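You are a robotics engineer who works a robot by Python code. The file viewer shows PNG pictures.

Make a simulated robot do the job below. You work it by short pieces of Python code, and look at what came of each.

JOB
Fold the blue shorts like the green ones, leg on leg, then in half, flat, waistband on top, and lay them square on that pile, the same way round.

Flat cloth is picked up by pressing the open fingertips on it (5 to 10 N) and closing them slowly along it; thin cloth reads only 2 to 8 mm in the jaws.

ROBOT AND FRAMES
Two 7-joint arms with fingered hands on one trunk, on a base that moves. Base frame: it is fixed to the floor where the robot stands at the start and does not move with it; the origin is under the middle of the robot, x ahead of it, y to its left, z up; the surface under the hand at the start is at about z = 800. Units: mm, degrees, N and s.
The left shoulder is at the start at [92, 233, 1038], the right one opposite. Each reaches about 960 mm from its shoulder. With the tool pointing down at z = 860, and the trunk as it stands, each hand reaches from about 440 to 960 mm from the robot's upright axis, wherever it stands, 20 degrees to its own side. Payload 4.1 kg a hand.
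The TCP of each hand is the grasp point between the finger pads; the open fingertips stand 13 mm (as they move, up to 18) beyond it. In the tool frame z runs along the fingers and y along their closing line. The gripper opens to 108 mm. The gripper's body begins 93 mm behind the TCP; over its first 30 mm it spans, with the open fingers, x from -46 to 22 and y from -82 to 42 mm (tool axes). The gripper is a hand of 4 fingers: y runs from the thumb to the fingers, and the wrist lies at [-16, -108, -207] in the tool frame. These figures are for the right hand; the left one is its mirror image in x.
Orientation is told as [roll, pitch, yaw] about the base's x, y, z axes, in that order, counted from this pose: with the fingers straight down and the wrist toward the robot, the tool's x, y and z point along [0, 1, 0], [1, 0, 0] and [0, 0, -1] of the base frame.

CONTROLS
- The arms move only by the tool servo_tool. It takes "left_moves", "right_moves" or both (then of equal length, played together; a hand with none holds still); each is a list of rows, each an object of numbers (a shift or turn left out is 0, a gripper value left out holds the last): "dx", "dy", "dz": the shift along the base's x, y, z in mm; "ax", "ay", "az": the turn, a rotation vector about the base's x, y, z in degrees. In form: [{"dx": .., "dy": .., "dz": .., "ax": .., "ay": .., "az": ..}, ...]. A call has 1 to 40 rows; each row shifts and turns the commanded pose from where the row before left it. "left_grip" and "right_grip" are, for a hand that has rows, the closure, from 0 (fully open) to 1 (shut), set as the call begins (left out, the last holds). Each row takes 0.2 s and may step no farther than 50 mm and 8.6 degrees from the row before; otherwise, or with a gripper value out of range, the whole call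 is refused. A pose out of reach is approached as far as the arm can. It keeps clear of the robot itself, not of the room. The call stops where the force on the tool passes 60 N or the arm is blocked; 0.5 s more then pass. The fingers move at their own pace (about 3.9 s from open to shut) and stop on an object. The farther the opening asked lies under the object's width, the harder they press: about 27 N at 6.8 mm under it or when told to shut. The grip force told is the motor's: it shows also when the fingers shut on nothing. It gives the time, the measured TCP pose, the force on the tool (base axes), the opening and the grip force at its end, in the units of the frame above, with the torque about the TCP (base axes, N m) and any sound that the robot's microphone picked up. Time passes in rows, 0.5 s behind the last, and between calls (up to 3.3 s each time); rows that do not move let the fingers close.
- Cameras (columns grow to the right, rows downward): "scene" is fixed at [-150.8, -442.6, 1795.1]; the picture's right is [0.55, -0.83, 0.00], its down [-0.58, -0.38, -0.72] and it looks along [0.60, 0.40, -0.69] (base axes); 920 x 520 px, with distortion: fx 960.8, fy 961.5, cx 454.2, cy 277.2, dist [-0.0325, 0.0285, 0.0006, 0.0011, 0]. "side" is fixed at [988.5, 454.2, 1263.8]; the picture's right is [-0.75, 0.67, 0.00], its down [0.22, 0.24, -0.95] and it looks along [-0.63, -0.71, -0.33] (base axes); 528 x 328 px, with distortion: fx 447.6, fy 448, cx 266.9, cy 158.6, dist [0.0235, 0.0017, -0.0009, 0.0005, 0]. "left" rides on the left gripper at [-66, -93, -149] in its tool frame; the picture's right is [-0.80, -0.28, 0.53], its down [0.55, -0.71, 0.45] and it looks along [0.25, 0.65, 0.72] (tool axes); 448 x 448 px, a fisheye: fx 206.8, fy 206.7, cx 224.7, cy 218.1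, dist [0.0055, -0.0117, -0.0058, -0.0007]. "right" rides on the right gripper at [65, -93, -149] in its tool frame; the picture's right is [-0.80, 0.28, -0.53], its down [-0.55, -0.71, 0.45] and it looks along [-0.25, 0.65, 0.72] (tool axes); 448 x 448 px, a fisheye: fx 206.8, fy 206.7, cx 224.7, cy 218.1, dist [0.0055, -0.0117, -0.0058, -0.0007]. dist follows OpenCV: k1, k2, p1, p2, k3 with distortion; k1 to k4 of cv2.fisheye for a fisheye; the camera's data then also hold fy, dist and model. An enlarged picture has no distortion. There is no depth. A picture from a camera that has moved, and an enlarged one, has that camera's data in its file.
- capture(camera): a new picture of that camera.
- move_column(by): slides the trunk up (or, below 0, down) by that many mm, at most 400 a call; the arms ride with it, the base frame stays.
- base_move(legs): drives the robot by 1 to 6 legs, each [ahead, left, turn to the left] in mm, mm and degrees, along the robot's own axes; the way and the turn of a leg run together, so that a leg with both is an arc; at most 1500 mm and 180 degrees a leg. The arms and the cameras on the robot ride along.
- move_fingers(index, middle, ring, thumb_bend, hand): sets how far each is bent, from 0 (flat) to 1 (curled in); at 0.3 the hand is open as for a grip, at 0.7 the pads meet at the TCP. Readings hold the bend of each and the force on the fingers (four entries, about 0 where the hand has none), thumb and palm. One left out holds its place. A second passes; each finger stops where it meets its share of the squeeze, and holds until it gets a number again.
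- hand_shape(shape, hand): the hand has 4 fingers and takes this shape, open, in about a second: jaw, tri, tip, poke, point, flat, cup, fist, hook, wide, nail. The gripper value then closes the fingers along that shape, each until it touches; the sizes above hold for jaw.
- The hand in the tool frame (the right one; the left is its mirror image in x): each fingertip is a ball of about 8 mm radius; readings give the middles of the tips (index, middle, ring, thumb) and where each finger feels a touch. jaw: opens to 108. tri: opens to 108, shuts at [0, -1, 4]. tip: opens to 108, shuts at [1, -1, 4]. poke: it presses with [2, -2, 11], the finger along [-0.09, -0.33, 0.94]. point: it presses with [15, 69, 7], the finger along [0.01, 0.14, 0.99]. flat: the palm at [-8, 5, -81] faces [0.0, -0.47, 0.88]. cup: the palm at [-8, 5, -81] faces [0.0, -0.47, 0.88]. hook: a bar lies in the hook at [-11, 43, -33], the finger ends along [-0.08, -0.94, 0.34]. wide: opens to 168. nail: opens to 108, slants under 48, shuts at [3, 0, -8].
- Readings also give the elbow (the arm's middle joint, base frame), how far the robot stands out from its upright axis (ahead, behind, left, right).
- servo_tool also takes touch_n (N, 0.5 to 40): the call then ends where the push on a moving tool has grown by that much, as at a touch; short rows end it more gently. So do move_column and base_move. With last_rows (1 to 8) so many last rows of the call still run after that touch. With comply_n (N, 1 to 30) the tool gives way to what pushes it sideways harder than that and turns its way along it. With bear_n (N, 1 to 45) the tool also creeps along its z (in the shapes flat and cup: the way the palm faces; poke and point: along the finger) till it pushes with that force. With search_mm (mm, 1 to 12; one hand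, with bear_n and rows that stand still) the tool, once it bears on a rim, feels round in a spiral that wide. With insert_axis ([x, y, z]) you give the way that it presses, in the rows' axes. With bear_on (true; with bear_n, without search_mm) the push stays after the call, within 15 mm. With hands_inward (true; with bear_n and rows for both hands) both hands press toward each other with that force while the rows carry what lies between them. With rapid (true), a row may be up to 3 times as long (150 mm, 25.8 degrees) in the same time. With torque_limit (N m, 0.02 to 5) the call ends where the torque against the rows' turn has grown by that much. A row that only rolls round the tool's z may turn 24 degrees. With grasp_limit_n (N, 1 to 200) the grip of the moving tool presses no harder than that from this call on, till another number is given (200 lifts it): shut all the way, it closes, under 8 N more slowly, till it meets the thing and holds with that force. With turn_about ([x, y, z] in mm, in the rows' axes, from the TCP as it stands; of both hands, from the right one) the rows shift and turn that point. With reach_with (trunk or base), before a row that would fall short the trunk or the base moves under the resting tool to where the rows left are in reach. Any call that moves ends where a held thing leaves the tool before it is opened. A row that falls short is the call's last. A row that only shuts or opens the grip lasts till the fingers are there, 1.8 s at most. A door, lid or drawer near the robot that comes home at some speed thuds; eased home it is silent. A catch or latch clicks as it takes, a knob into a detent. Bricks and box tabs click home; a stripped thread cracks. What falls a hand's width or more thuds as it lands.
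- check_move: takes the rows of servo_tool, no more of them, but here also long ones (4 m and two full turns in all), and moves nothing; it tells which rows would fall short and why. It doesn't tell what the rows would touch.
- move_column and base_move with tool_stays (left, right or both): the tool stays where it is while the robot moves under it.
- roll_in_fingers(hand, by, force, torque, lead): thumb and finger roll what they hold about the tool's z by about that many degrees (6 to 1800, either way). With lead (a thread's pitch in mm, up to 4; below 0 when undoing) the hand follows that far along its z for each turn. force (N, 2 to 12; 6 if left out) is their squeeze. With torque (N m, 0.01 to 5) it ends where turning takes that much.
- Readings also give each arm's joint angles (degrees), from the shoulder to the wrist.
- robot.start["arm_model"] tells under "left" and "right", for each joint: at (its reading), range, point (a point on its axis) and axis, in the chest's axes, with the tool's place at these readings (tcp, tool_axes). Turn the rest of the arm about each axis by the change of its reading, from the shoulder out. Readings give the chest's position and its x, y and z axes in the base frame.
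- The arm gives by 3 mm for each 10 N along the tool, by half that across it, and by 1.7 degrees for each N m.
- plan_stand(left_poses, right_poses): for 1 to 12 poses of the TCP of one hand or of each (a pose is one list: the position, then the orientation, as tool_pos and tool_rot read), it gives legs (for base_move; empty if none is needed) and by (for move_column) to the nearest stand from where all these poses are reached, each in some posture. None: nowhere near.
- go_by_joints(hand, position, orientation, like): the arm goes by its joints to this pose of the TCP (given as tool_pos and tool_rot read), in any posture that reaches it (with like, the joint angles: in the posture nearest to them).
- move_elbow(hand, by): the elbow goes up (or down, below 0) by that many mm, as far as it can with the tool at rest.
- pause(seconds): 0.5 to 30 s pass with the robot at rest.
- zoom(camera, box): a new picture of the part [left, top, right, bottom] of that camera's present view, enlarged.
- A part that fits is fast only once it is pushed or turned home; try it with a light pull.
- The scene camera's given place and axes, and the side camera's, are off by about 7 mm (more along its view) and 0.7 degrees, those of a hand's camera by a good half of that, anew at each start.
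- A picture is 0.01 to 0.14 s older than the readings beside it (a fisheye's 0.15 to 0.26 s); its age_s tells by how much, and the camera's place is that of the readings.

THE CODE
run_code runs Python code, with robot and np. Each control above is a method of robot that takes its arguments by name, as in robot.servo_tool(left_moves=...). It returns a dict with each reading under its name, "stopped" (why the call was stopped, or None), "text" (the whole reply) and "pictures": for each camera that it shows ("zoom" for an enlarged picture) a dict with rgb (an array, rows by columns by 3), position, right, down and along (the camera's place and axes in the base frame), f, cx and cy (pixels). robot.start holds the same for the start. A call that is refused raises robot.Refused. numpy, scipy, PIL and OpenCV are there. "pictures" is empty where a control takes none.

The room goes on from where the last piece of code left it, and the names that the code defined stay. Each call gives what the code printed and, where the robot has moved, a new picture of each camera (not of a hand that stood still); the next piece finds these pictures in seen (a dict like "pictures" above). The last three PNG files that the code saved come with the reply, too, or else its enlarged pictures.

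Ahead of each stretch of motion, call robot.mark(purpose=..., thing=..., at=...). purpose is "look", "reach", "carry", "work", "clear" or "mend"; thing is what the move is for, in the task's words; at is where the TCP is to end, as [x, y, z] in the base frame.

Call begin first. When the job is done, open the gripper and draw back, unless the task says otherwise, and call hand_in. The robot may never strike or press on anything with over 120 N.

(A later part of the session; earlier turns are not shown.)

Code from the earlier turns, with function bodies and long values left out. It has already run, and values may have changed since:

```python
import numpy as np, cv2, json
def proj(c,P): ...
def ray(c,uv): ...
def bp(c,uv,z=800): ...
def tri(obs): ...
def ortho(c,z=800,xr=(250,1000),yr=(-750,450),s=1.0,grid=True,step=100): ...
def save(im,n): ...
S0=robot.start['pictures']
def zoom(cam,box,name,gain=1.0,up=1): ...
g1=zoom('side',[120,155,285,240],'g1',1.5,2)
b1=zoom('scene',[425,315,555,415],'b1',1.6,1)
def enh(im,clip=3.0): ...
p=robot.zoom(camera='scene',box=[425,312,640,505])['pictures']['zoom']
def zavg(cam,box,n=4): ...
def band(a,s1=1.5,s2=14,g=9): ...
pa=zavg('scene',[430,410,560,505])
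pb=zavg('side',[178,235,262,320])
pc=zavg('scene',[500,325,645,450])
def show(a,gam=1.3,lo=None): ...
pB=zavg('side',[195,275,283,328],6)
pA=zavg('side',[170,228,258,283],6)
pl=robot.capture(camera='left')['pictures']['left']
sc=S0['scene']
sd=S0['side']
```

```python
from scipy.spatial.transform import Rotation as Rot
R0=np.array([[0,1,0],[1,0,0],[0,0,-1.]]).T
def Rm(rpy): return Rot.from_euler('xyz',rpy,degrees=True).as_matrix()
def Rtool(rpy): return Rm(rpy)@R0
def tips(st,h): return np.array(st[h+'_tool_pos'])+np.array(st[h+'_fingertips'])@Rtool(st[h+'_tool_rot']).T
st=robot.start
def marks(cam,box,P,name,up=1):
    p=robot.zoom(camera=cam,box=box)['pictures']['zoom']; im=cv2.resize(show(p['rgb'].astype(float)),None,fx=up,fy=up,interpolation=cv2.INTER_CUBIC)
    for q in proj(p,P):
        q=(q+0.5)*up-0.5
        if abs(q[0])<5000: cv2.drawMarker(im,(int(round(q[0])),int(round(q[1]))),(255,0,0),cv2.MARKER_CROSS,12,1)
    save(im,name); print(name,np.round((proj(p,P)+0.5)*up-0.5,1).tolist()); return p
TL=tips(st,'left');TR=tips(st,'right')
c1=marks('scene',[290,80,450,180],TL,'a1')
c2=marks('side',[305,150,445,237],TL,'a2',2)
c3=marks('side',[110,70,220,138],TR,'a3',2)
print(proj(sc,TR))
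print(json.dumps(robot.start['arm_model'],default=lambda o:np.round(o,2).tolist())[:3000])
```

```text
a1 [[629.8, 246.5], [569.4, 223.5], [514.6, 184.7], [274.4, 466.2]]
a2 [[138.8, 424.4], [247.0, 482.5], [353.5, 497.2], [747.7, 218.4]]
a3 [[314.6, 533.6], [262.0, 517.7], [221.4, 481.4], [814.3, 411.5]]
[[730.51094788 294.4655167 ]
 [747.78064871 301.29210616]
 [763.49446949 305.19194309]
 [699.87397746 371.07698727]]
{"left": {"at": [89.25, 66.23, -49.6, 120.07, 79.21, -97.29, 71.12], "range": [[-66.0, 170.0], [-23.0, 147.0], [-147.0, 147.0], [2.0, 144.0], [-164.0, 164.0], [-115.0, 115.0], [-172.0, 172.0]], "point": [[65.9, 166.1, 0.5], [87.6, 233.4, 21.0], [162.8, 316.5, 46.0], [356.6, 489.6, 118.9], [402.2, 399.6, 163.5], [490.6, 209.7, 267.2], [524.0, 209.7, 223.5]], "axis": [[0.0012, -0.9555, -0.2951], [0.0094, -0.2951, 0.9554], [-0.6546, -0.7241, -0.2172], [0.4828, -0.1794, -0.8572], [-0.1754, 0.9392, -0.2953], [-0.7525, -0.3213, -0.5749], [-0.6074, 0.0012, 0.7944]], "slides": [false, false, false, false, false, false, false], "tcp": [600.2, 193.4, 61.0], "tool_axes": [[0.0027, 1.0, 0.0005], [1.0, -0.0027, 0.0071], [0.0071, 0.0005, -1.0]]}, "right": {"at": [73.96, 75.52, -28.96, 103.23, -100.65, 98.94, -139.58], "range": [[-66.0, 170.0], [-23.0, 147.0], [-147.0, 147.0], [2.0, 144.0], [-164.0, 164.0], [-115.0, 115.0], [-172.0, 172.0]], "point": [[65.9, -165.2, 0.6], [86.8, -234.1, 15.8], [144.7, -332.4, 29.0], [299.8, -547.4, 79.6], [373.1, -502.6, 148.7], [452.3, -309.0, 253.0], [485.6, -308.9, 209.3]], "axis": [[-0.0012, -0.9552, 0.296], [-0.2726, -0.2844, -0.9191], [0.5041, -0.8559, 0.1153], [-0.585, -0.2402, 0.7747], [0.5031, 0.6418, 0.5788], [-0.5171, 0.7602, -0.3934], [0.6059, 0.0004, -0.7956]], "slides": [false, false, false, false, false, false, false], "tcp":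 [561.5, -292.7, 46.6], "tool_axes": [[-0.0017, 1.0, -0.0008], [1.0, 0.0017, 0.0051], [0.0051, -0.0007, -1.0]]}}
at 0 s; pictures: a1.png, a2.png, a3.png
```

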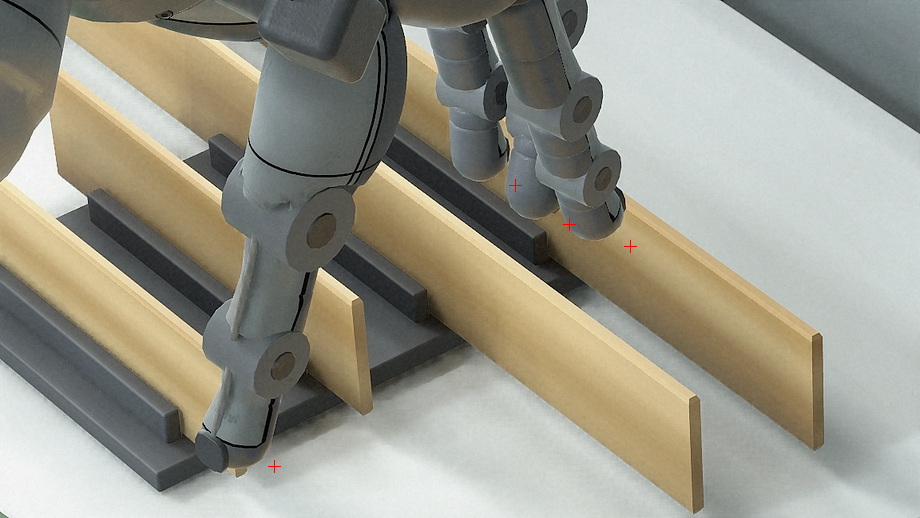

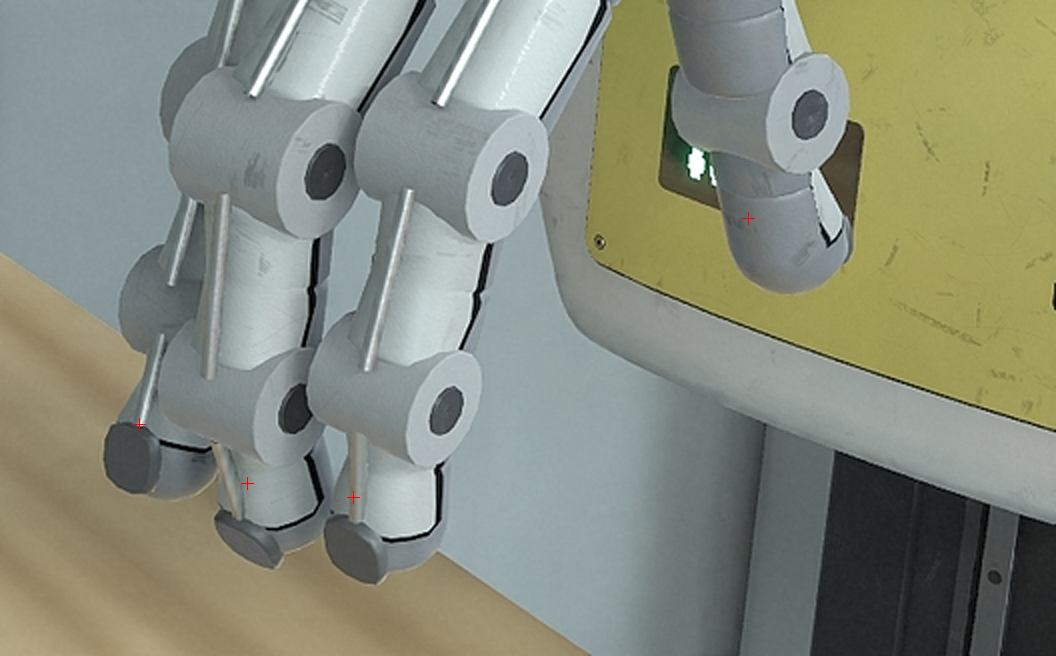

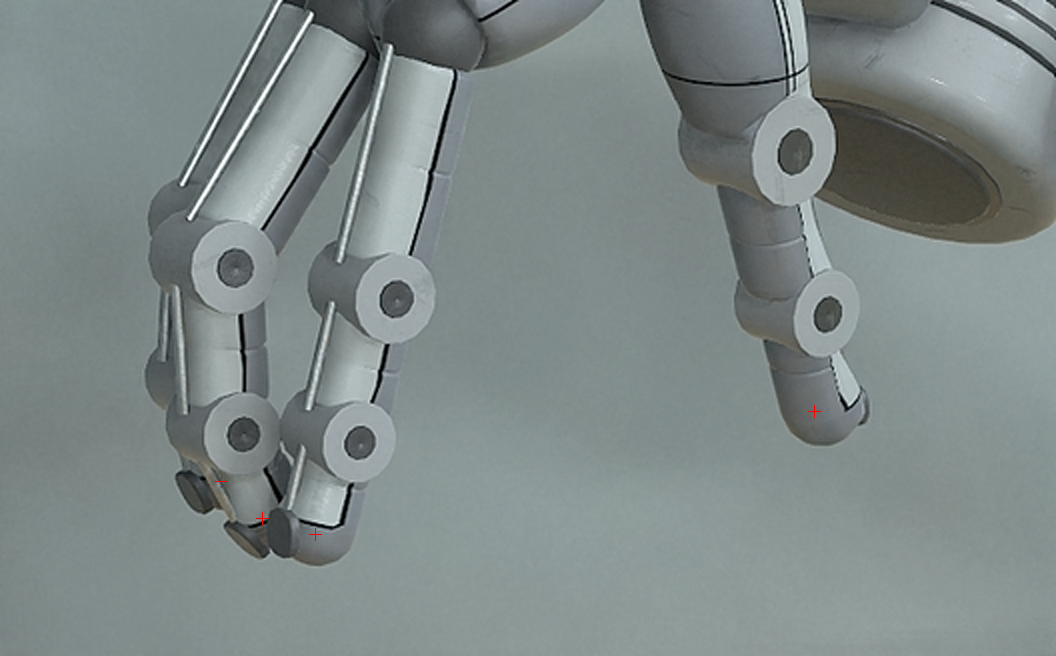

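```python
from scipy.optimize import least_squares
CORR={'scene':np.zeros(6),'side':np.zeros(6)}
def applyc(c,x):
    c=dict(c); R=Rot.from_rotvec(np.radians(x[3:])).as_matrix()
    c['position']=c['position']+x[:3]
    for k in('right','down','along'): c[k]=R@c[k]
    return c
def unup(uv,up): return (np.array(uv,float)+0.5)/up-0.5
OBS={'scene':[],'side':[]}
for P,uv in zip(TL,[(594,212),(534,192),(478,153),(238,441)]): OBS['scene'].append((c1,P,np.array(uv,float)))
c4=marks('scene',[650,320,740,390],TR[3:],'a1')
for P,uv in zip(TL,[(172,455),(280,510),(388,525),(782,246)]): OBS['side'].append((c2,P,unup(uv,2)))
OBS['side'].append((c3,TR[0],unup((320,535),2))); OBS['side'].append((c3,TR[3],unup((820,412),2)))
def fit(cam):
    def res(x):
        r=[x[:3]/np.array([6,6,6]),x[3:]/0.5]
        for c,P,uv in OBS[cam]:
            cc=applyc(c,x); r.append((proj(cc,P)-uv)/c['f']*np.linalg.norm(P-c['position'])/1.5)
        return np.concatenate(r)
    s=least_squares(res,np.zeros(6)); CORR[cam]=s.x; print(cam,np.round(s.x,2),np.round(s.fun[6:]*1.5,1))
fit('side')
```

```text
a1 [[495.7, 377.1]]
side [-0.9  -8.11  1.61  0.29  0.13 -0.06] [-0.4 -0.5 -0.1  0.2  0.1  0.4 -0.4 -0.7  0.   0.2  0.5  0.3]
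at 0 s; pictures: a1.png
```

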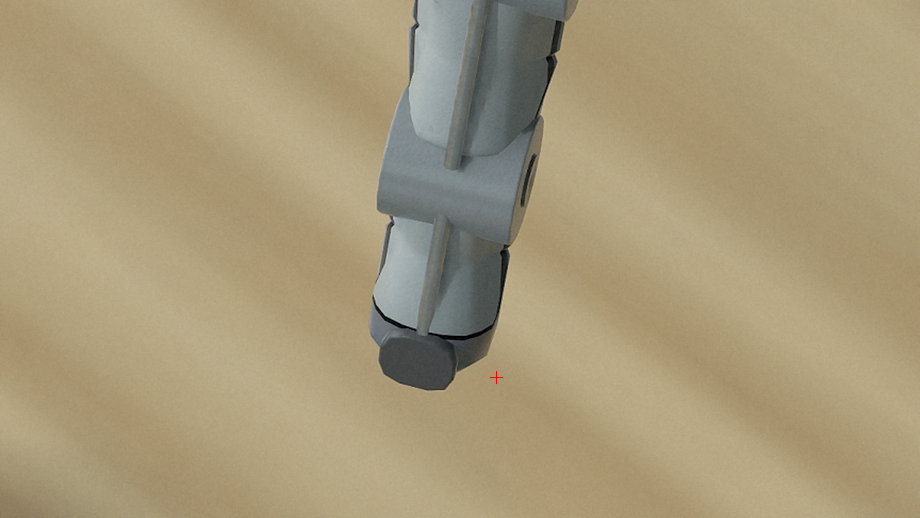

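```python
OBS['scene'].append((c4,TR[3],np.array((432,322.))))
fit('scene')
def C(p,cam): return applyc(p,CORR[cam])
sc=C(S0['scene'],'scene'); sd=C(S0['side'],'side')
zb1=C(b1,'scene'); zB=C(pB,'side')
print('B tip',tri([(zb1,(707,139)),(zB,unup((236,315),2))]))
print('B tip left/right cams',tri([(S0['left'],(385,217.6)),(zB,unup((236,315),2))]))
print('B seam end',bp(zB,unup((595,472),2),803),bp(zb1,(585,121),812))
print('B edge end',bp(zb1,(700,192),812),bp(zB,unup((380,197),2),812))
print('A tip',tri([(sc,(623,405)),(sd,(181,264))]))
print('table corner',bp(sc,(529,154),800),bp(S0['left'],(236,178),800),bp(S0['right'],(109,95),800))
for z in (790,800,810): print(z,bp(sd,(21,171),z),bp(sd,(246,143),z),bp(S0['right'],(335,329),z))
kw=dict(xr=(400,750),yr=(-250,150),s=2,step=50)
save(np.hstack([ortho(sc,815,**kw),ortho(S0['left'],815,**kw)]),'a1')
save(np.hstack([ortho(sd,815,**kw),ortho(S0['right'],815,**kw)]),'a2')
```

```text
scene [-0.11 -3.86  0.47 -0.26  0.21 -0.26] [-0.1  0.9 -0.2  0.1  0.1  0.2 -0.  -1.3  0.5  0.2]
B tip (array([645.32805526, -60.1671768 , 814.98542135]), [0.8, 0.8])
B tip left/right cams (array([642.09378279, -55.42070267, 812.17784843]), [5.6, 5.6])
B seam end [619.74764632 -14.56605869 803.        ] [636.16794165 -29.20177483 812.        ]
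B edge end [631.27515776 -67.20574336 812.        ] [612.31674886 -70.93492387 812.        ]
A tip (array([ 620.58325782, -203.0751312 ,  802.98189223]), [0.8, 0.8])
table corner [1023.51652938  171.46416961  800.        ] [1011.03710081  188.54098642  800.        ] [1007.73634733  182.99210674  800.        ]
790 [ 696.94841014 -965.36239856  790.        ] [  15.97624329 -748.88955731  790.        ] [ 706.20864891 -949.50119848  790.        ]
800 [ 703.06216375 -935.67335844  800.        ] [  36.4138066  -723.75388358  800.        ] [ 700.72341181 -932.2077566   800.        ]
810 [ 709.17591735 -905.98431831  810.        ] [  56.85136991 -698.61820986  810.        ] [ 695.23817471 -914.91431472  810.        ]
at 0 s; pictures: a1.png, a2.png
```

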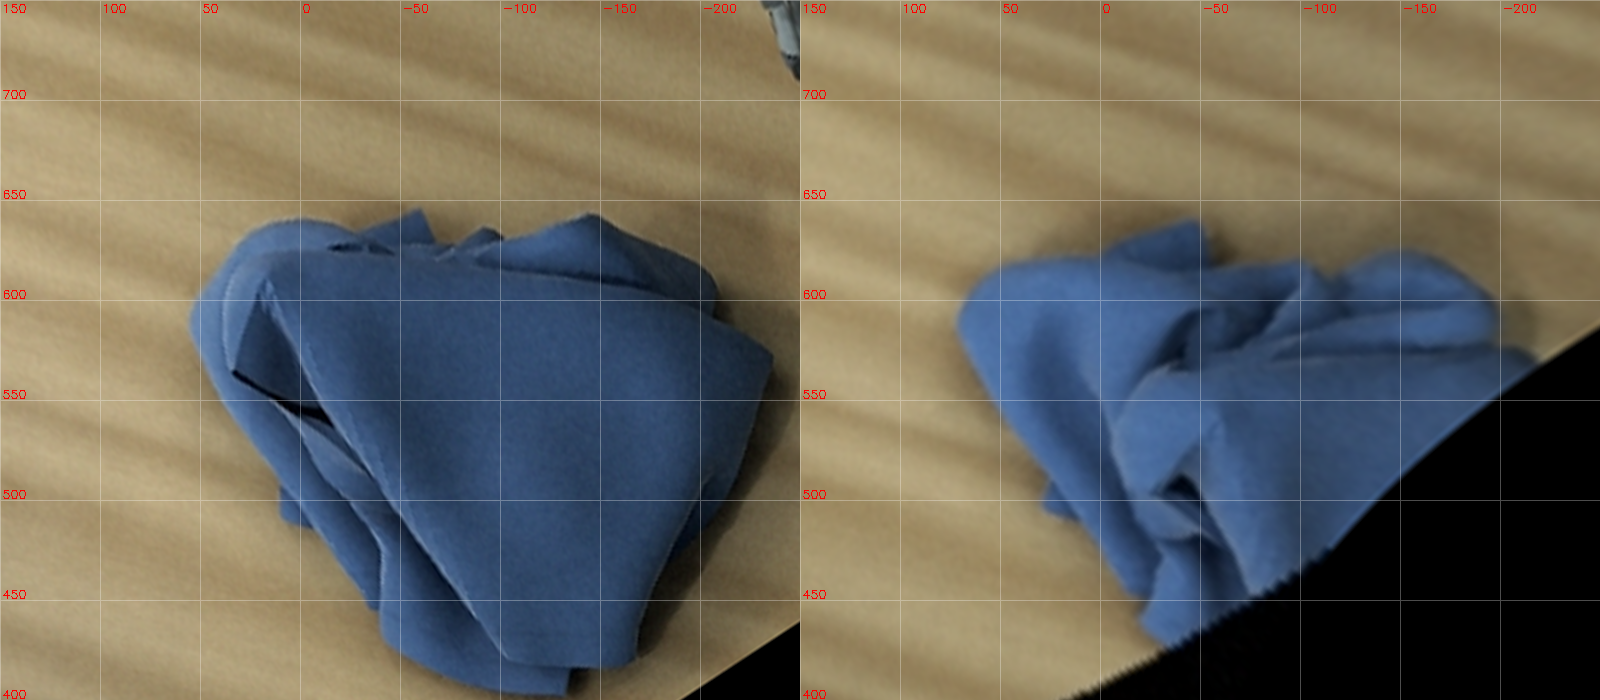

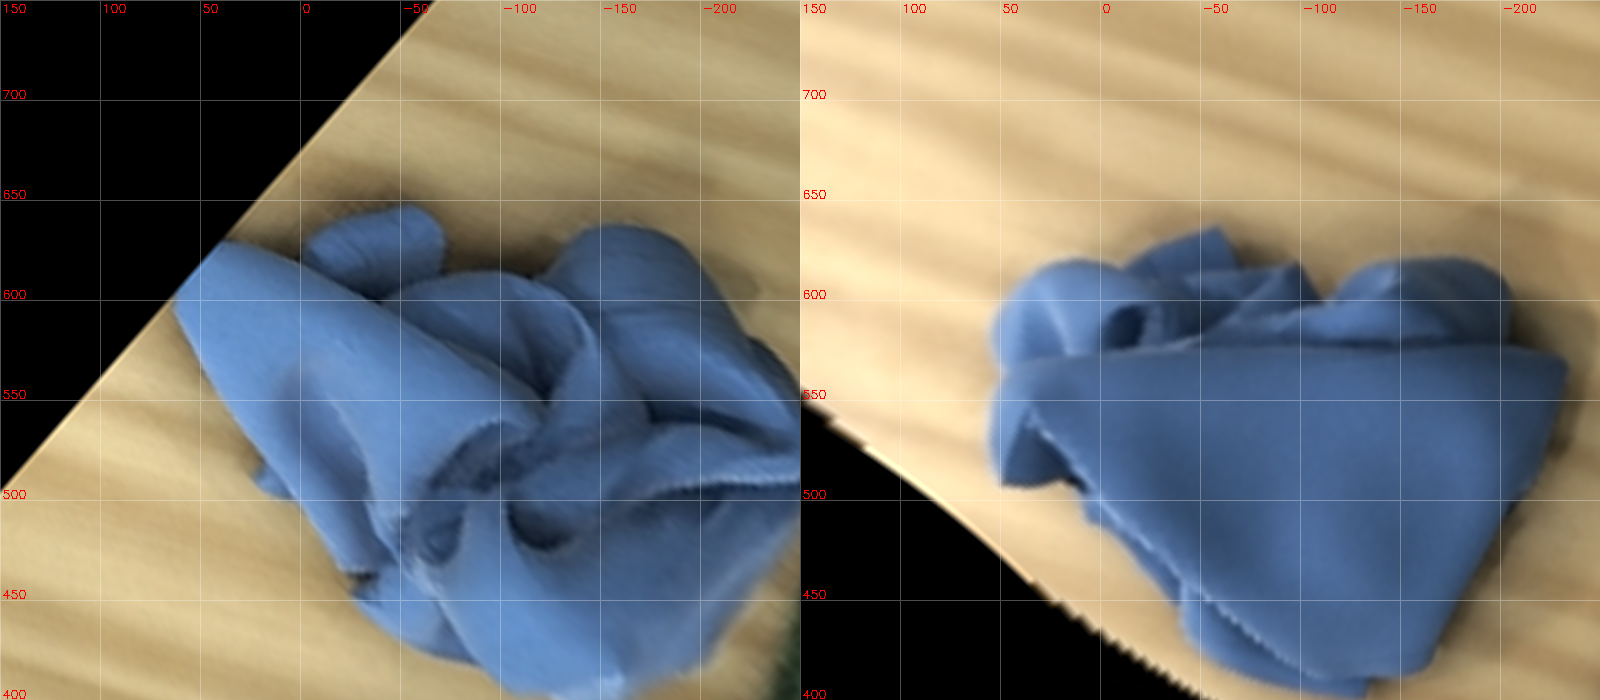

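```python
from scipy.spatial.transform import Slerp
ST=dict(robot.start)
def upd(r):
    global ST
    ST={**ST,**{k:v for k,v in r.items() if k!='pictures'}}; return r
def brief(r,hs=('left','right')):
    print('t',r.get('clock'),'stopped:',r.get('stopped'))
    for h in hs:
        if h+'_tool_pos' in r: print(' ',h,r[h+'_tool_pos'],r[h+'_tool_rot'],'F',r[h+'_contact_force'],'w',r[h+'_gripper_width'],'gf',r[h+'_grip_force'],'ff',r.get(h+'_finger forces'))
def pose(h): return np.array(ST[h+'_tool_pos'],float),np.array(ST[h+'_tool_rot'],float)
def torows(Ps,Rs):
    rows=[]
    for i in range(1,len(Ps)):
        d=Ps[i]-Ps[i-1]; a=np.degrees((Rs[i]*Rs[i-1].inv()).as_rotvec())
        rows.append(dict(dx=float(d[0]),dy=float(d[1]),dz=float(d[2]),ax=float(a[0]),ay=float(a[1]),az=float(a[2])))
    return rows
def ease(n,e=0.25):
    t=(np.arange(n)+0.5)/n; w=np.minimum(1,np.minimum(t,1-t)/e+0.15) if e>0 else np.ones(n)
    return np.r_[0,np.cumsum(w)]/w.sum()
def curve(h,wps):
    # wps: list of (pos,rpy); smooth curve through the points
    from scipy.interpolate import PchipInterpolator
    p0,r0=pose(h); P=np.array([p0]+[np.array(w[0],float) for w in wps]); rr=[r0]
    for w in wps: rr.append(rr[-1] if w[1] is None else np.array(w[1],float))
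    return P,Rot.from_euler('xyz',rr,degrees=True)
def plan(moves,step=40,astep=7,e=0.25,n=None):
    from scipy.interpolate import PchipInterpolator
    cs={h:curve(h,w) for h,w in moves.items()}
    seg=np.max([np.maximum(np.linalg.norm(np.diff(P,axis=0),axis=1)/step,np.degrees((R[1:]*R[:-1].inv()).magnitude())/astep) for P,R in cs.values()],0)+1e-3
    T=np.r_[0,np.cumsum(seg)]; n0=n or max(1,int(np.ceil(T[-1])))
    while True:
        s=np.clip(ease(n0,e)*T[-1],0,T[-1]); out={}
        for h,(P,R) in cs.items():
            out[h+'_moves']=torows(PchipInterpolator(T,P)(s),Slerp(T,R)(s))
        mx=max(max(np.linalg.norm([r['dx'],r['dy'],r['dz']])/min(49.5,step*1.1),np.linalg.norm([r['ax'],r['ay'],r['az']])/8.5) for v in out.values() for r in v)
        if mx<=1: return out
        n0+=1
def go(moves,step=40,astep=7,e=0.25,n=None,tail=0,quiet=False,**kw):
    o=plan(moves,step,astep,e,n)
    for v in o.values(): v+= [dict(dx=0)]*tail
    N=len(next(iter(o.values())))
    for i in range(0,N,40):
        r=upd(robot.servo_tool(**{k:v[i:i+40] for k,v in o.items()},**kw))
        if r['stopped']: break
    if not quiet: brief(r,list(moves))
    return r
def chk(moves,**kw):
    o=plan(moves,**kw); N=len(next(iter(o.values())))
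    if N>40: o=plan(moves,n=None,step=49,astep=8.4,e=0)
    r=robot.check_move(**o); print(N,r['text'][:900]); return r
chk({'left':[((625,-20,980),(0,0,-50)),((630,-50,880),(0,0,-67)),((630,-50,812),None)]})
```

```text
14 every row is in reach
left fingertips at the last pose, as now bent (base frame): [[644.0, -109.0, 809.0], [662.0, -103.0, 809.0], [679.0, -96.0, 813.0], [611.0, 9.0, 811.0]]
at 0 s; pictures: scene, side
```

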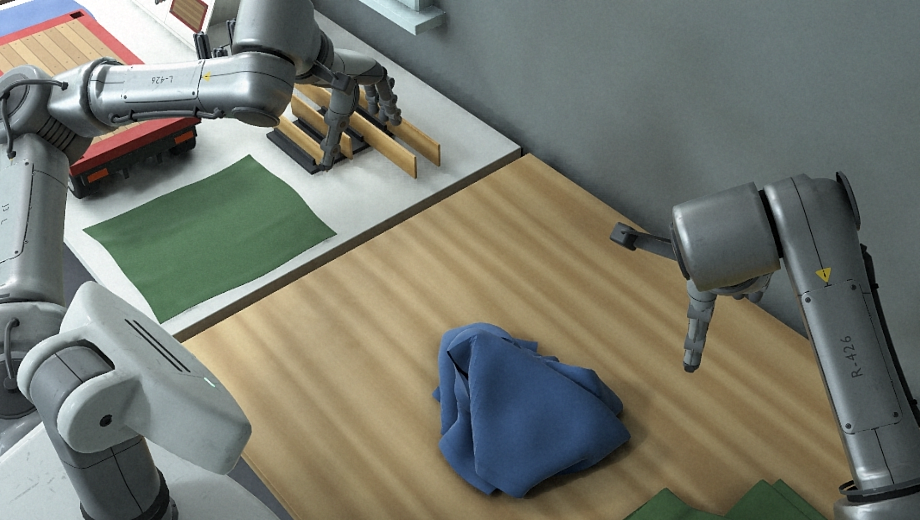

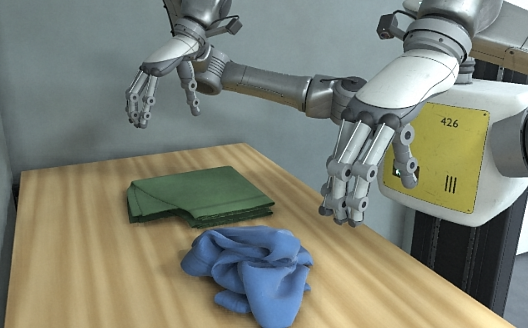

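```python
G1=C(g1,'side'); RC=S0['right']
TH=np.radians(-14.4); U=np.array([np.cos(TH),np.sin(TH),0]); V=np.array([-np.sin(TH),np.cos(TH),0])
def uv_(P): P=np.asarray(P); return np.round([P@U,P@V,P[2]],1)
def W(u,v,z): return u*U+v*V+np.array([0,0,z])
for nm,a,b in [('waist near top',(990,365),(89,392)),('waist far top',(485,462),(153,319)),('fold far',(76,226),(265,358))]:
    P,e=tri([(G1,unup(a,2)),(RC,b)]); print(nm,np.round(P),uv_(P),e)
for nm,a,b in [('waist far top',(485,462),(666,488)),('hem far up',(141,444),(762,480)),('hem far low',(80,446),(779,479))]:
    P,e=tri([(G1,unup(a,2)),(sc,b)]); print(nm,np.round(P),uv_(P),e)
for nm,a,z in [('low waist near',(976,428),805),('low waist far',(497,527),802),('low hem',(62,491),801),('fold near',(705,125),828),('fold far',(76,226),828)]:
    P=bp(G1,unup(a,2),z); print(nm,np.round(P),uv_(P))
for a in [(21,171),(246,143),(440,274)]: print(uv_(bp(sd,a,800)))
for a in [(529,154),(184,343),(290,518)]: print(uv_(bp(sc,a,800)))
robot.mark(purpose='reach',thing='waistband corner of the blue shorts',at=[630,-50,812])
r=go({'left':[((628,-20,980),(0,0,-50)),((632,-52,885),(0,0,-67))]},left_grip=0.58)
```

```text
waist near top [ 334. -254.  822.] [ 386.2 -163.1  822.2] [0.2, 0.2]
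waist far top [ 522. -303.  827.] [ 581.  -164.1  827.1] [1.9, 1.9]
fold far [ 532. -576.  831.] [ 659.  -425.9  830.8] [1.3, 1.3]
waist far top [ 519. -306.  825.] [ 579.  -167.3  825.2] [1.0, 1.0]
hem far up [ 597. -398.  822.] [ 676.9 -237.3  822.1] [0.8, 0.8]
hem far low [ 611. -415.  820.] [ 695.  -249.7  819.8] [0.9, 0.9]
low waist near [ 349. -245.  805.] [ 398.8 -150.4  805. ]
low waist far [ 518. -301.  802.] [ 576.6 -162.3  802. ]
low hem [ 616. -424.  801.] [ 702.1 -257.6  801. ]
fold near [ 266. -514.  828.] [ 385.4 -431.3  828. ]
fold far [ 530. -585.  828.] [ 658.5 -435.4  828. ]
[ 913.7 -731.4  800. ]
[ 215.3 -692.   800. ]
[239.6 198.5 800. ]
[948.7 420.6 800. ]
[285.4 438.7 800. ]
[233.7 112.5 800. ]
t 3.1 stopped: None
  left [631.7, -51.1, 886.0] [0.0, 0.0, -66.6] F [0.3, 0.4, -1.1] w 43.7 gf 0.1 ff [0.0, 0.0, 0.1, 0.0, 0.0, 0.0]
at 3 s; pictures: scene, left, side
```

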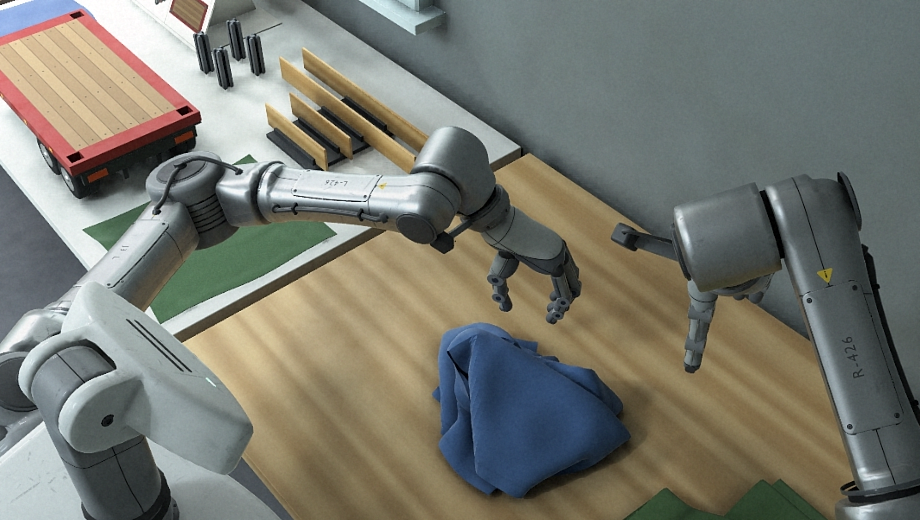

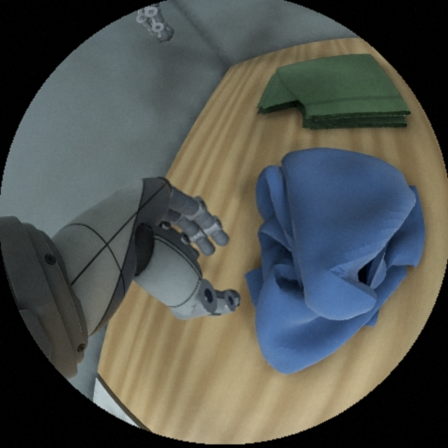

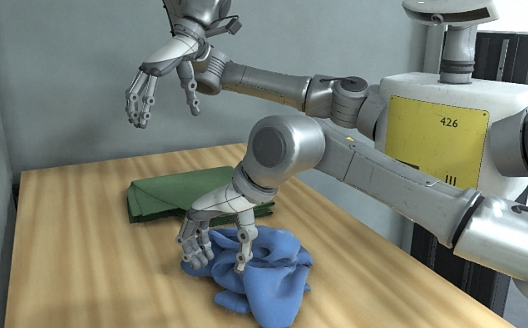

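```python
print(ST['left_elbow'],ST['left_joint angles'],ST['left_fingertips'], ST['chest position'])
T=tips(ST,'left'); Td=T.copy(); Td[:,2]=805; print(np.round(T))
L=seen['left']
print('B tip',tri([(L,(246,274)),(zB,unup((236,315),2))]))
def dots(c,Ps,name,up=2,crop=None,cols=[(255,0,0),(255,255,0),(0,255,0)]):
    im=cv2.resize(show(c['rgb'].astype(float)),None,fx=up,fy=up,interpolation=cv2.INTER_CUBIC)
    for P,col in zip(Ps,cols):
        for q in proj(c,np.array(P,float).reshape(-1,3)):
            q=(q+0.5)*up-0.5
            if abs(q[0])<9000: cv2.drawMarker(im,(int(round(q[0])),int(round(q[1]))),col,cv2.MARKER_CROSS,10,1)
    if crop: im=im[crop[1]*up:crop[3]*up,crop[0]*up:crop[2]*up]
    save(im,name)
dots(L,[T,Td],'a1',5,(170,190,340,350))
z=C(robot.zoom(camera='side',box=[170,225,300,328])['pictures']['zoom'],'side'); dots(z,[T,Td],'a2',2)
```

```text
[455.0, 355.0, 1006.0] [77.5, 37.3, -56.3, 104.9, 78.7, -68.1, 15.1] [[-8.8, 30.4, 3.5], [9.9, 30.5, 4.9], [26.4, 31.2, -0.7], [2.5, -30.5, 3.2]] [4.5, -1.2, 1017.8]
[[636. -82. 882.]
 [653. -75. 881.]
 [668. -69. 887.]
 [622. -22. 883.]]
B tip (array([646.66828168, -55.59665893, 817.38762184]), [0.8, 0.8])
at 3 s; pictures: a1.png, a2.png
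```

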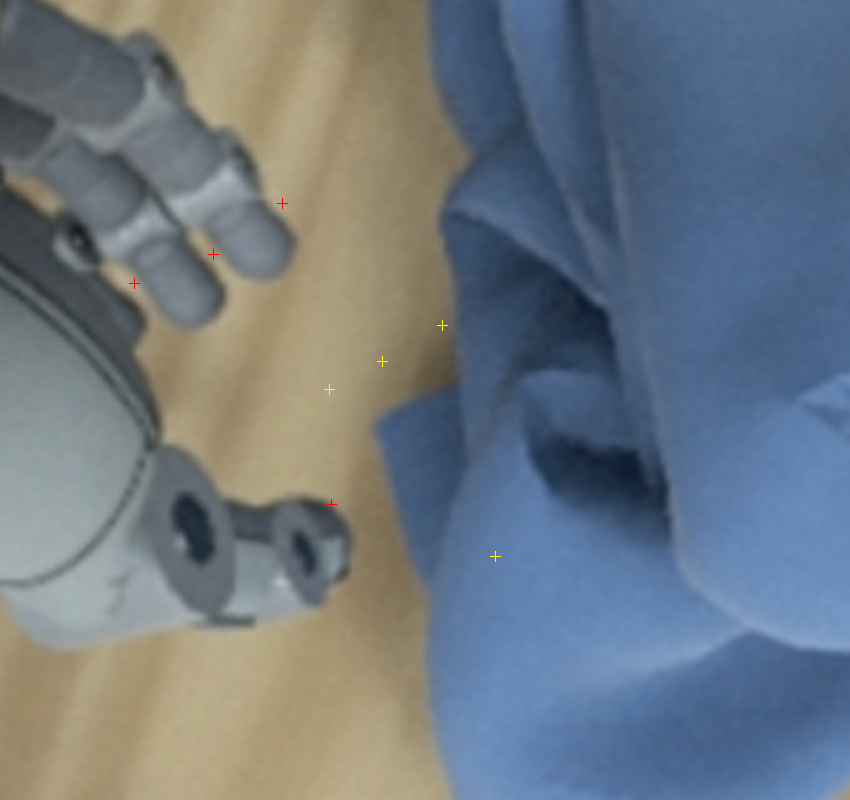

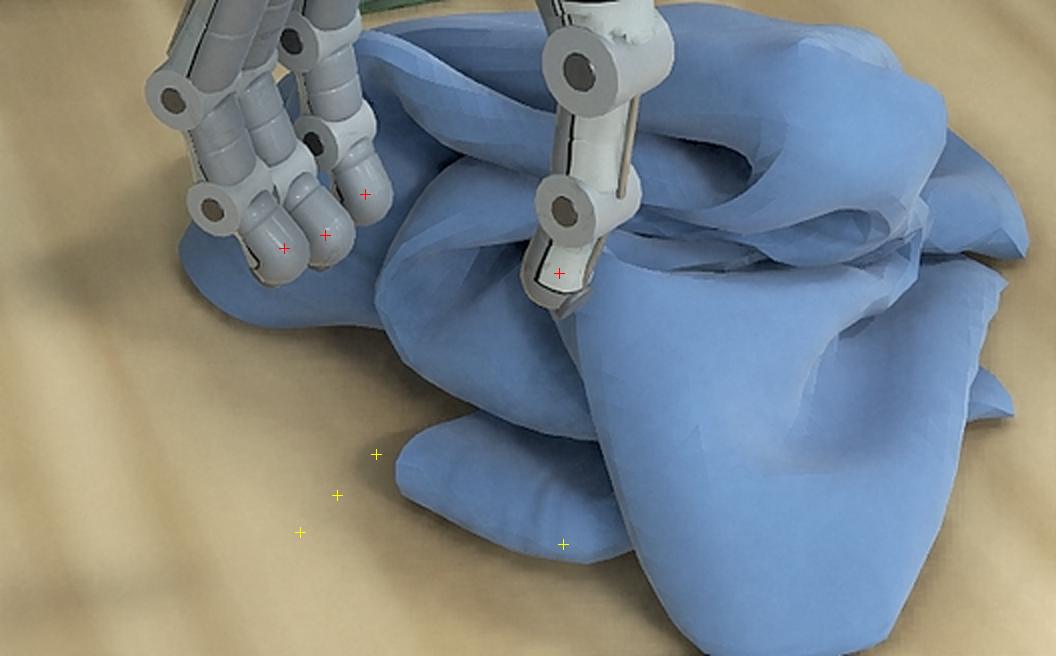

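```python
r=go({'left':[((628,-53,835),(0,0,-67))]},step=20,quiet=True)
r=go({'left':[((628,-53,803),(0,0,-67))]},step=4,e=0,touch_n=6)
z=zoom('side',[170,225,300,328],'a2',1.2,2)
```

```text
t 6.2 stopped: stopped in row 8 (left hand): the force on the tool changed by as much as was asked; the commanded pose now lies on the row's line, as far along as the tool got
  left [628.1, -53.4, 815.7] [0.0, 0.3, -67.1] F [1.0, -1.3, 2.3] w 45.1 gf 0.2 ff [0.0, 0.0, 0.1, 0.1, 0.0, 0.0]
at 6 s; pictures: scene, left, side, a2.png
```

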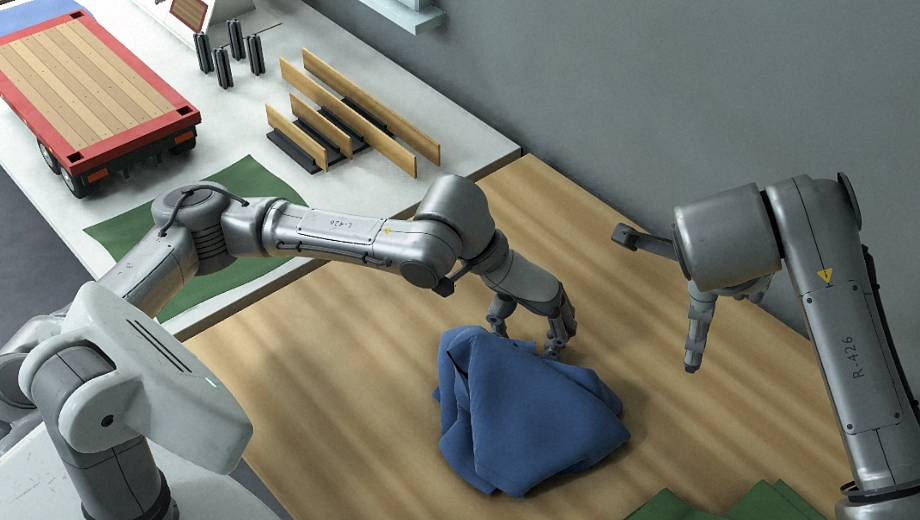

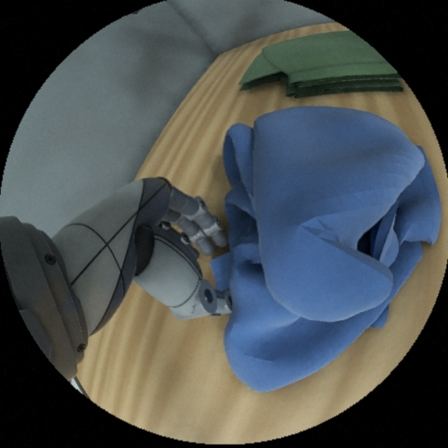

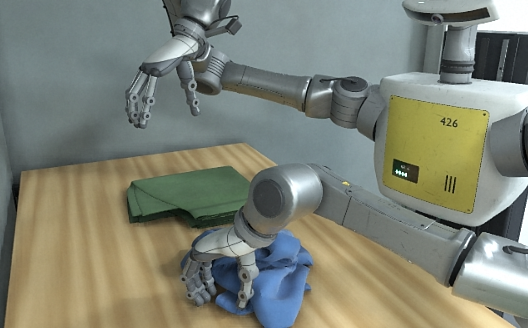

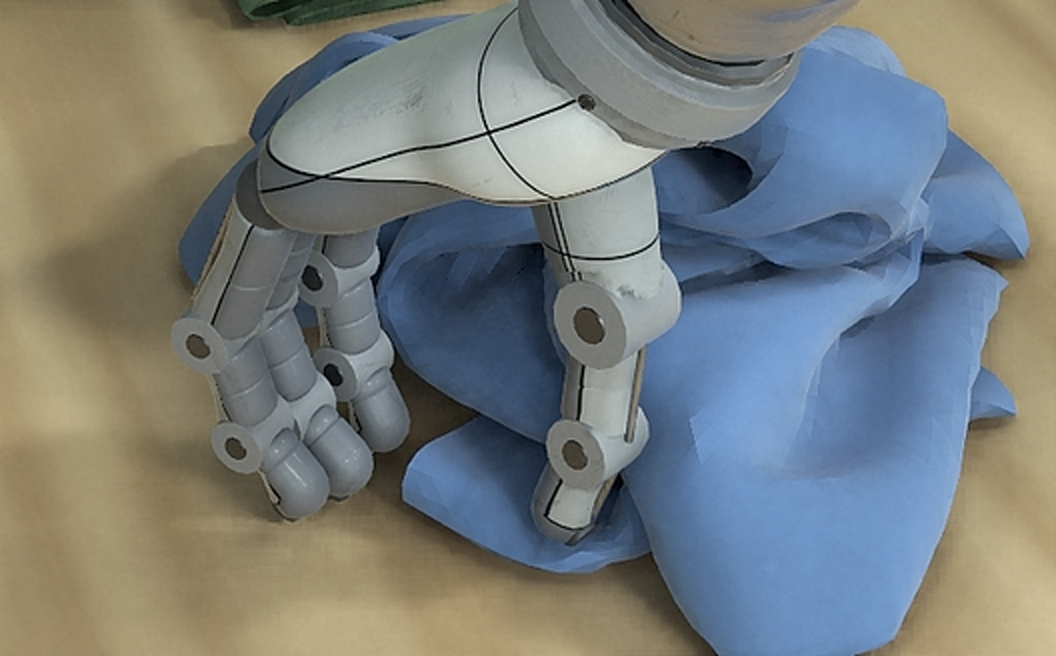

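```python
def still(hs,n,**kw):
    r=upd(robot.servo_tool(**{h+'_moves':[dict(dx=0)]*n for h in hs},**kw)); brief(r,hs); return r
robot.mark(purpose='work',thing='waistband corner of the blue shorts',at=[628,-53,813])
r=still(['left'],3,bear_n=6)
r=still(['left'],8,bear_n=6,left_grip=1.0)
print(r['text'])
z=zoom('side',[170,225,300,328],'a2',1.2,2)
```

```text
t 7.1 stopped: None
  left [628.2, -53.8, 815.3] [0.1, -0.1, -67.2] F [0.6, -0.6, 6.8] w 44.5 gf 0.0 ff [0.0, 0.0, 0.1, 0.1, 0.0, 0.0]
t 11.0 stopped: None
  left [628.2, -53.4, 814.9] [0.1, -0.2, -67.1] F [0.5, 0.1, 4.5] w 0.0 gf 26.7 ff [0.0, 0.0, 0.0, 0.1, 0.1, 0.0]
clock: 11.0
left_tool_pos: [628.2, -53.4, 814.9]
left_tool_rot: [0.1, -0.2, -67.1]
left_contact_force: [0.5, 0.1, 4.5]
left_mean force: [-0.13, 0.82, 5.88]
left_wrist_torque: [0.23, 0.12, -0.01]
left_gripper_width: 0.0
left_grip_force: 26.7
left_shape: jaw
left_bend: [0.71, 0.71, 0.72, 0.65]
left_finger forces: [0.0, 0.0, 0.0, 0.1, 0.1, 0.0]
left_fingertips: [[-8.7, 0.0, 4.0], [6.8, 1.0, 5.0], [27.1, 0.6, 0.3], [-0.5, -14.0, 3.2]]
left_joint angles: [71.2, 35.7, -59.8, 105.5, 71.8, -63.9, 14.4]
left_elbow: [448.0, 357.0, 961.0]
right_tool_pos: [569.7, -294.5, 1059.0]
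right_tool_rot: [0.1, 0.2, 0.1]
right_contact_force: [0.8, 0.9, 0.7]
right_mean force: [0.81, 0.89, 0.7]
right_wrist_torque: [-0.09, 0.16, -0.14]
right_gripper_width: 107.8
right_grip_force: 0.1
right_shape: jaw
right_bend: [0.3, 0.3, 0.3, 0.3]
right_finger forces: [0.0, 0.1, 0.0, 0.1, 0.0, 0.0]
right_fingertips: [[9.2, 61.0, 3.4], [-10.3, 62.0, 3.9], [-27.3, 61.6, 0.0], [-6.7, -61.0, 2.1]]
right_joint angles: [73.9, 75.5, -29.0, 103.2, -100.6, 98.9, -139.6]
right_elbow: [304.0, -548.0, 1096.0]
left joints allow a turn about the tool's z of: [170.0, -160.0]
trunk travel left (down, up): [-525.0, 415.0]
robot x, y, heading: [2.0, -1.4, -0.1]
stands out: [690.0, 290.0, 420.0, 630.0]
chest position: [4.0, -1.0, 1017.8]
chest axes: [[1.0, 0.0, -0.0039], [0.0, 1.0, 0.001], [0.0039, -0.001, 1.0]]
at 11 s; pictures: scene, left, side, a2.png
```

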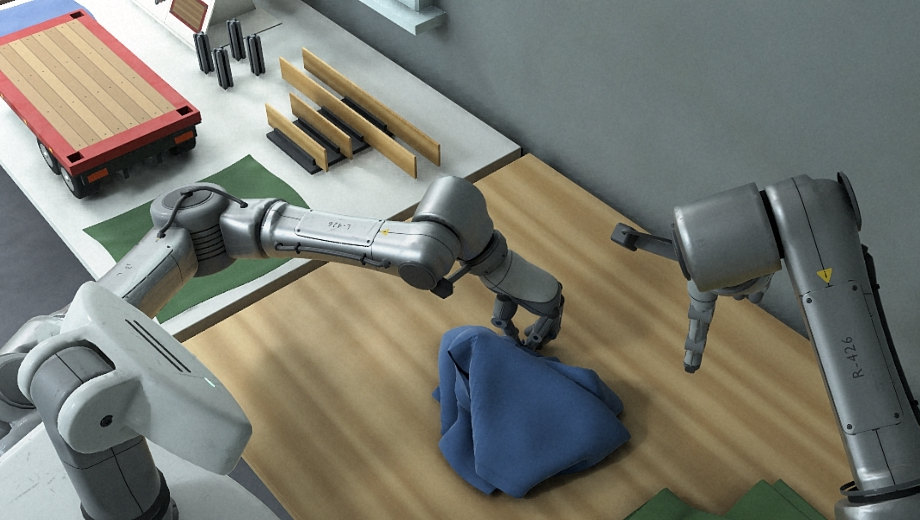

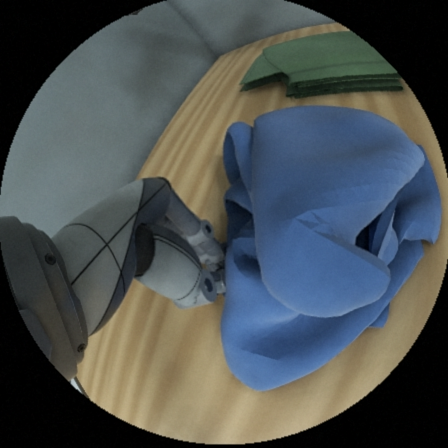

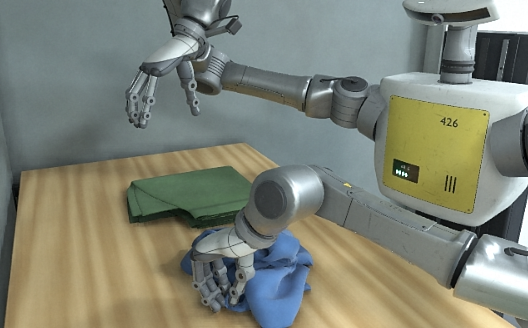

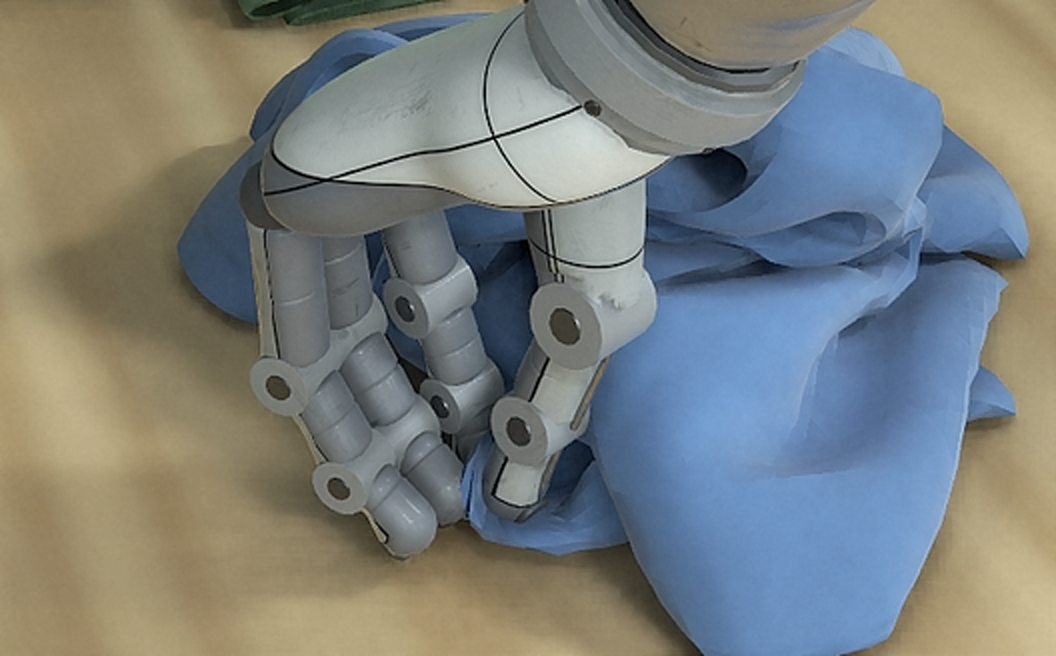

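```python
robot.mark(purpose='work',thing='blue shorts, lifted by a waistband corner to unfold',at=[640,60,1100])
r=go({'left':[((645,-45,870),None),((645,0,980),(0,0,-60)),((640,60,1100),(0,0,-50))]},step=22)
z=zoom('side',[150,60,400,328],'a2',1.2,2)
```

```text
t 14.9 stopped: None
  left [640.1, 59.9, 1097.4] [-0.1, 0.0, -50.2] F [0.5, -0.1, -3.0] w 0.0 gf 27.2 ff [0.0, 0.0, 0.1, 0.0, 0.0, 0.0]
at 15 s; pictures: scene, left, side, a2.png
```

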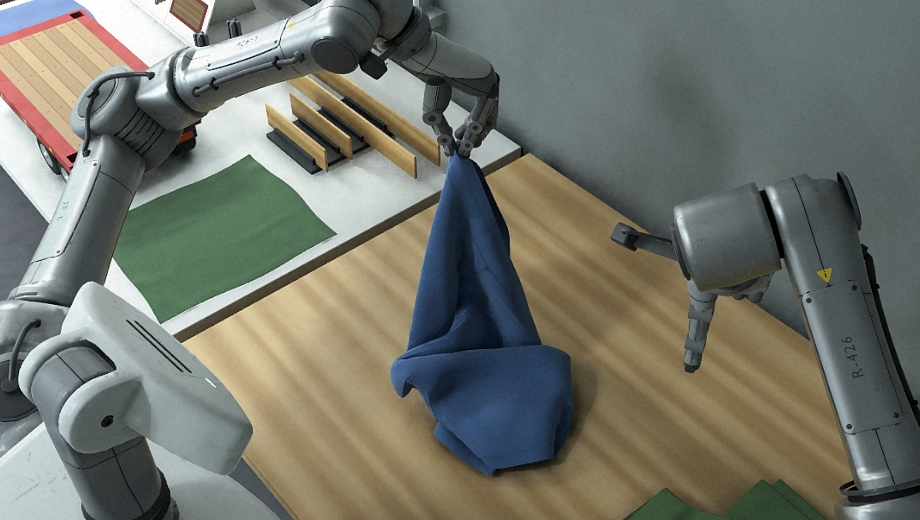

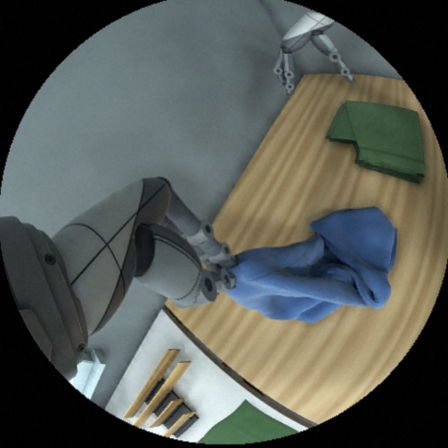

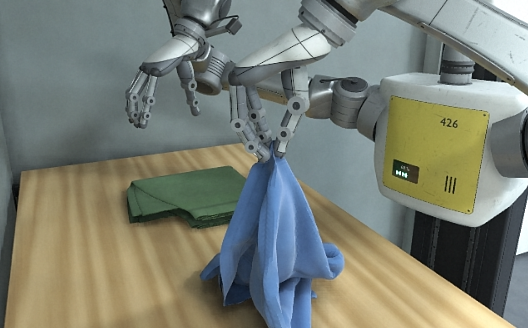

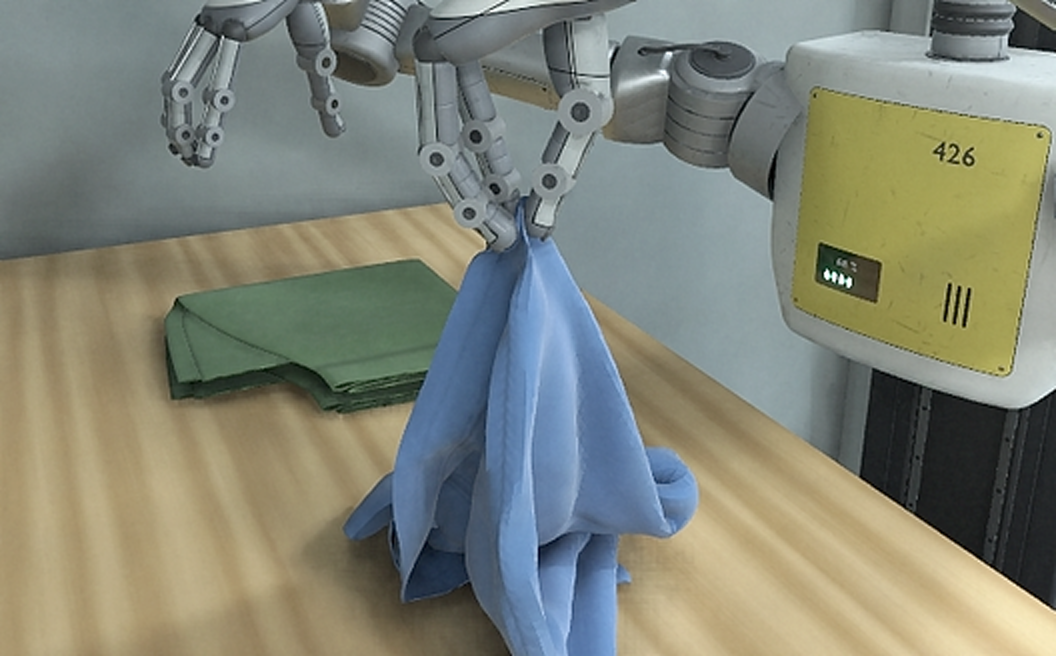

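```python
robot.mark(purpose='work',thing='blue shorts, lifted by a waistband corner to unfold',at=[640,60,1420])
r=upd(robot.move_column(by=320)); brief(r)
z=zoom('side',[150,0,400,328],'a2',1.2,2)
z=zoom('scene',[300,0,700,450],'a1',1.5,1)
```

```text
t 19.9 stopped: None
  left [640.6, 59.7, 1416.3] [-0.1, 0.0, -50.3] F [-0.6, 0.3, -2.3] w 0.0 gf 27.4 ff [0.1, 0.0, 0.0, 0.1, 0.1, 0.0]
  right [570.9, -294.3, 1378.1] [0.1, 0.2, 0.1] F [0.0, 0.8, -0.2] w 107.8 gf 0.0 ff [0.0, 0.0, 0.0, 0.0, 0.0, 0.0]
at 22 s; pictures: scene, right, left, side, a2.png, a1.png
```

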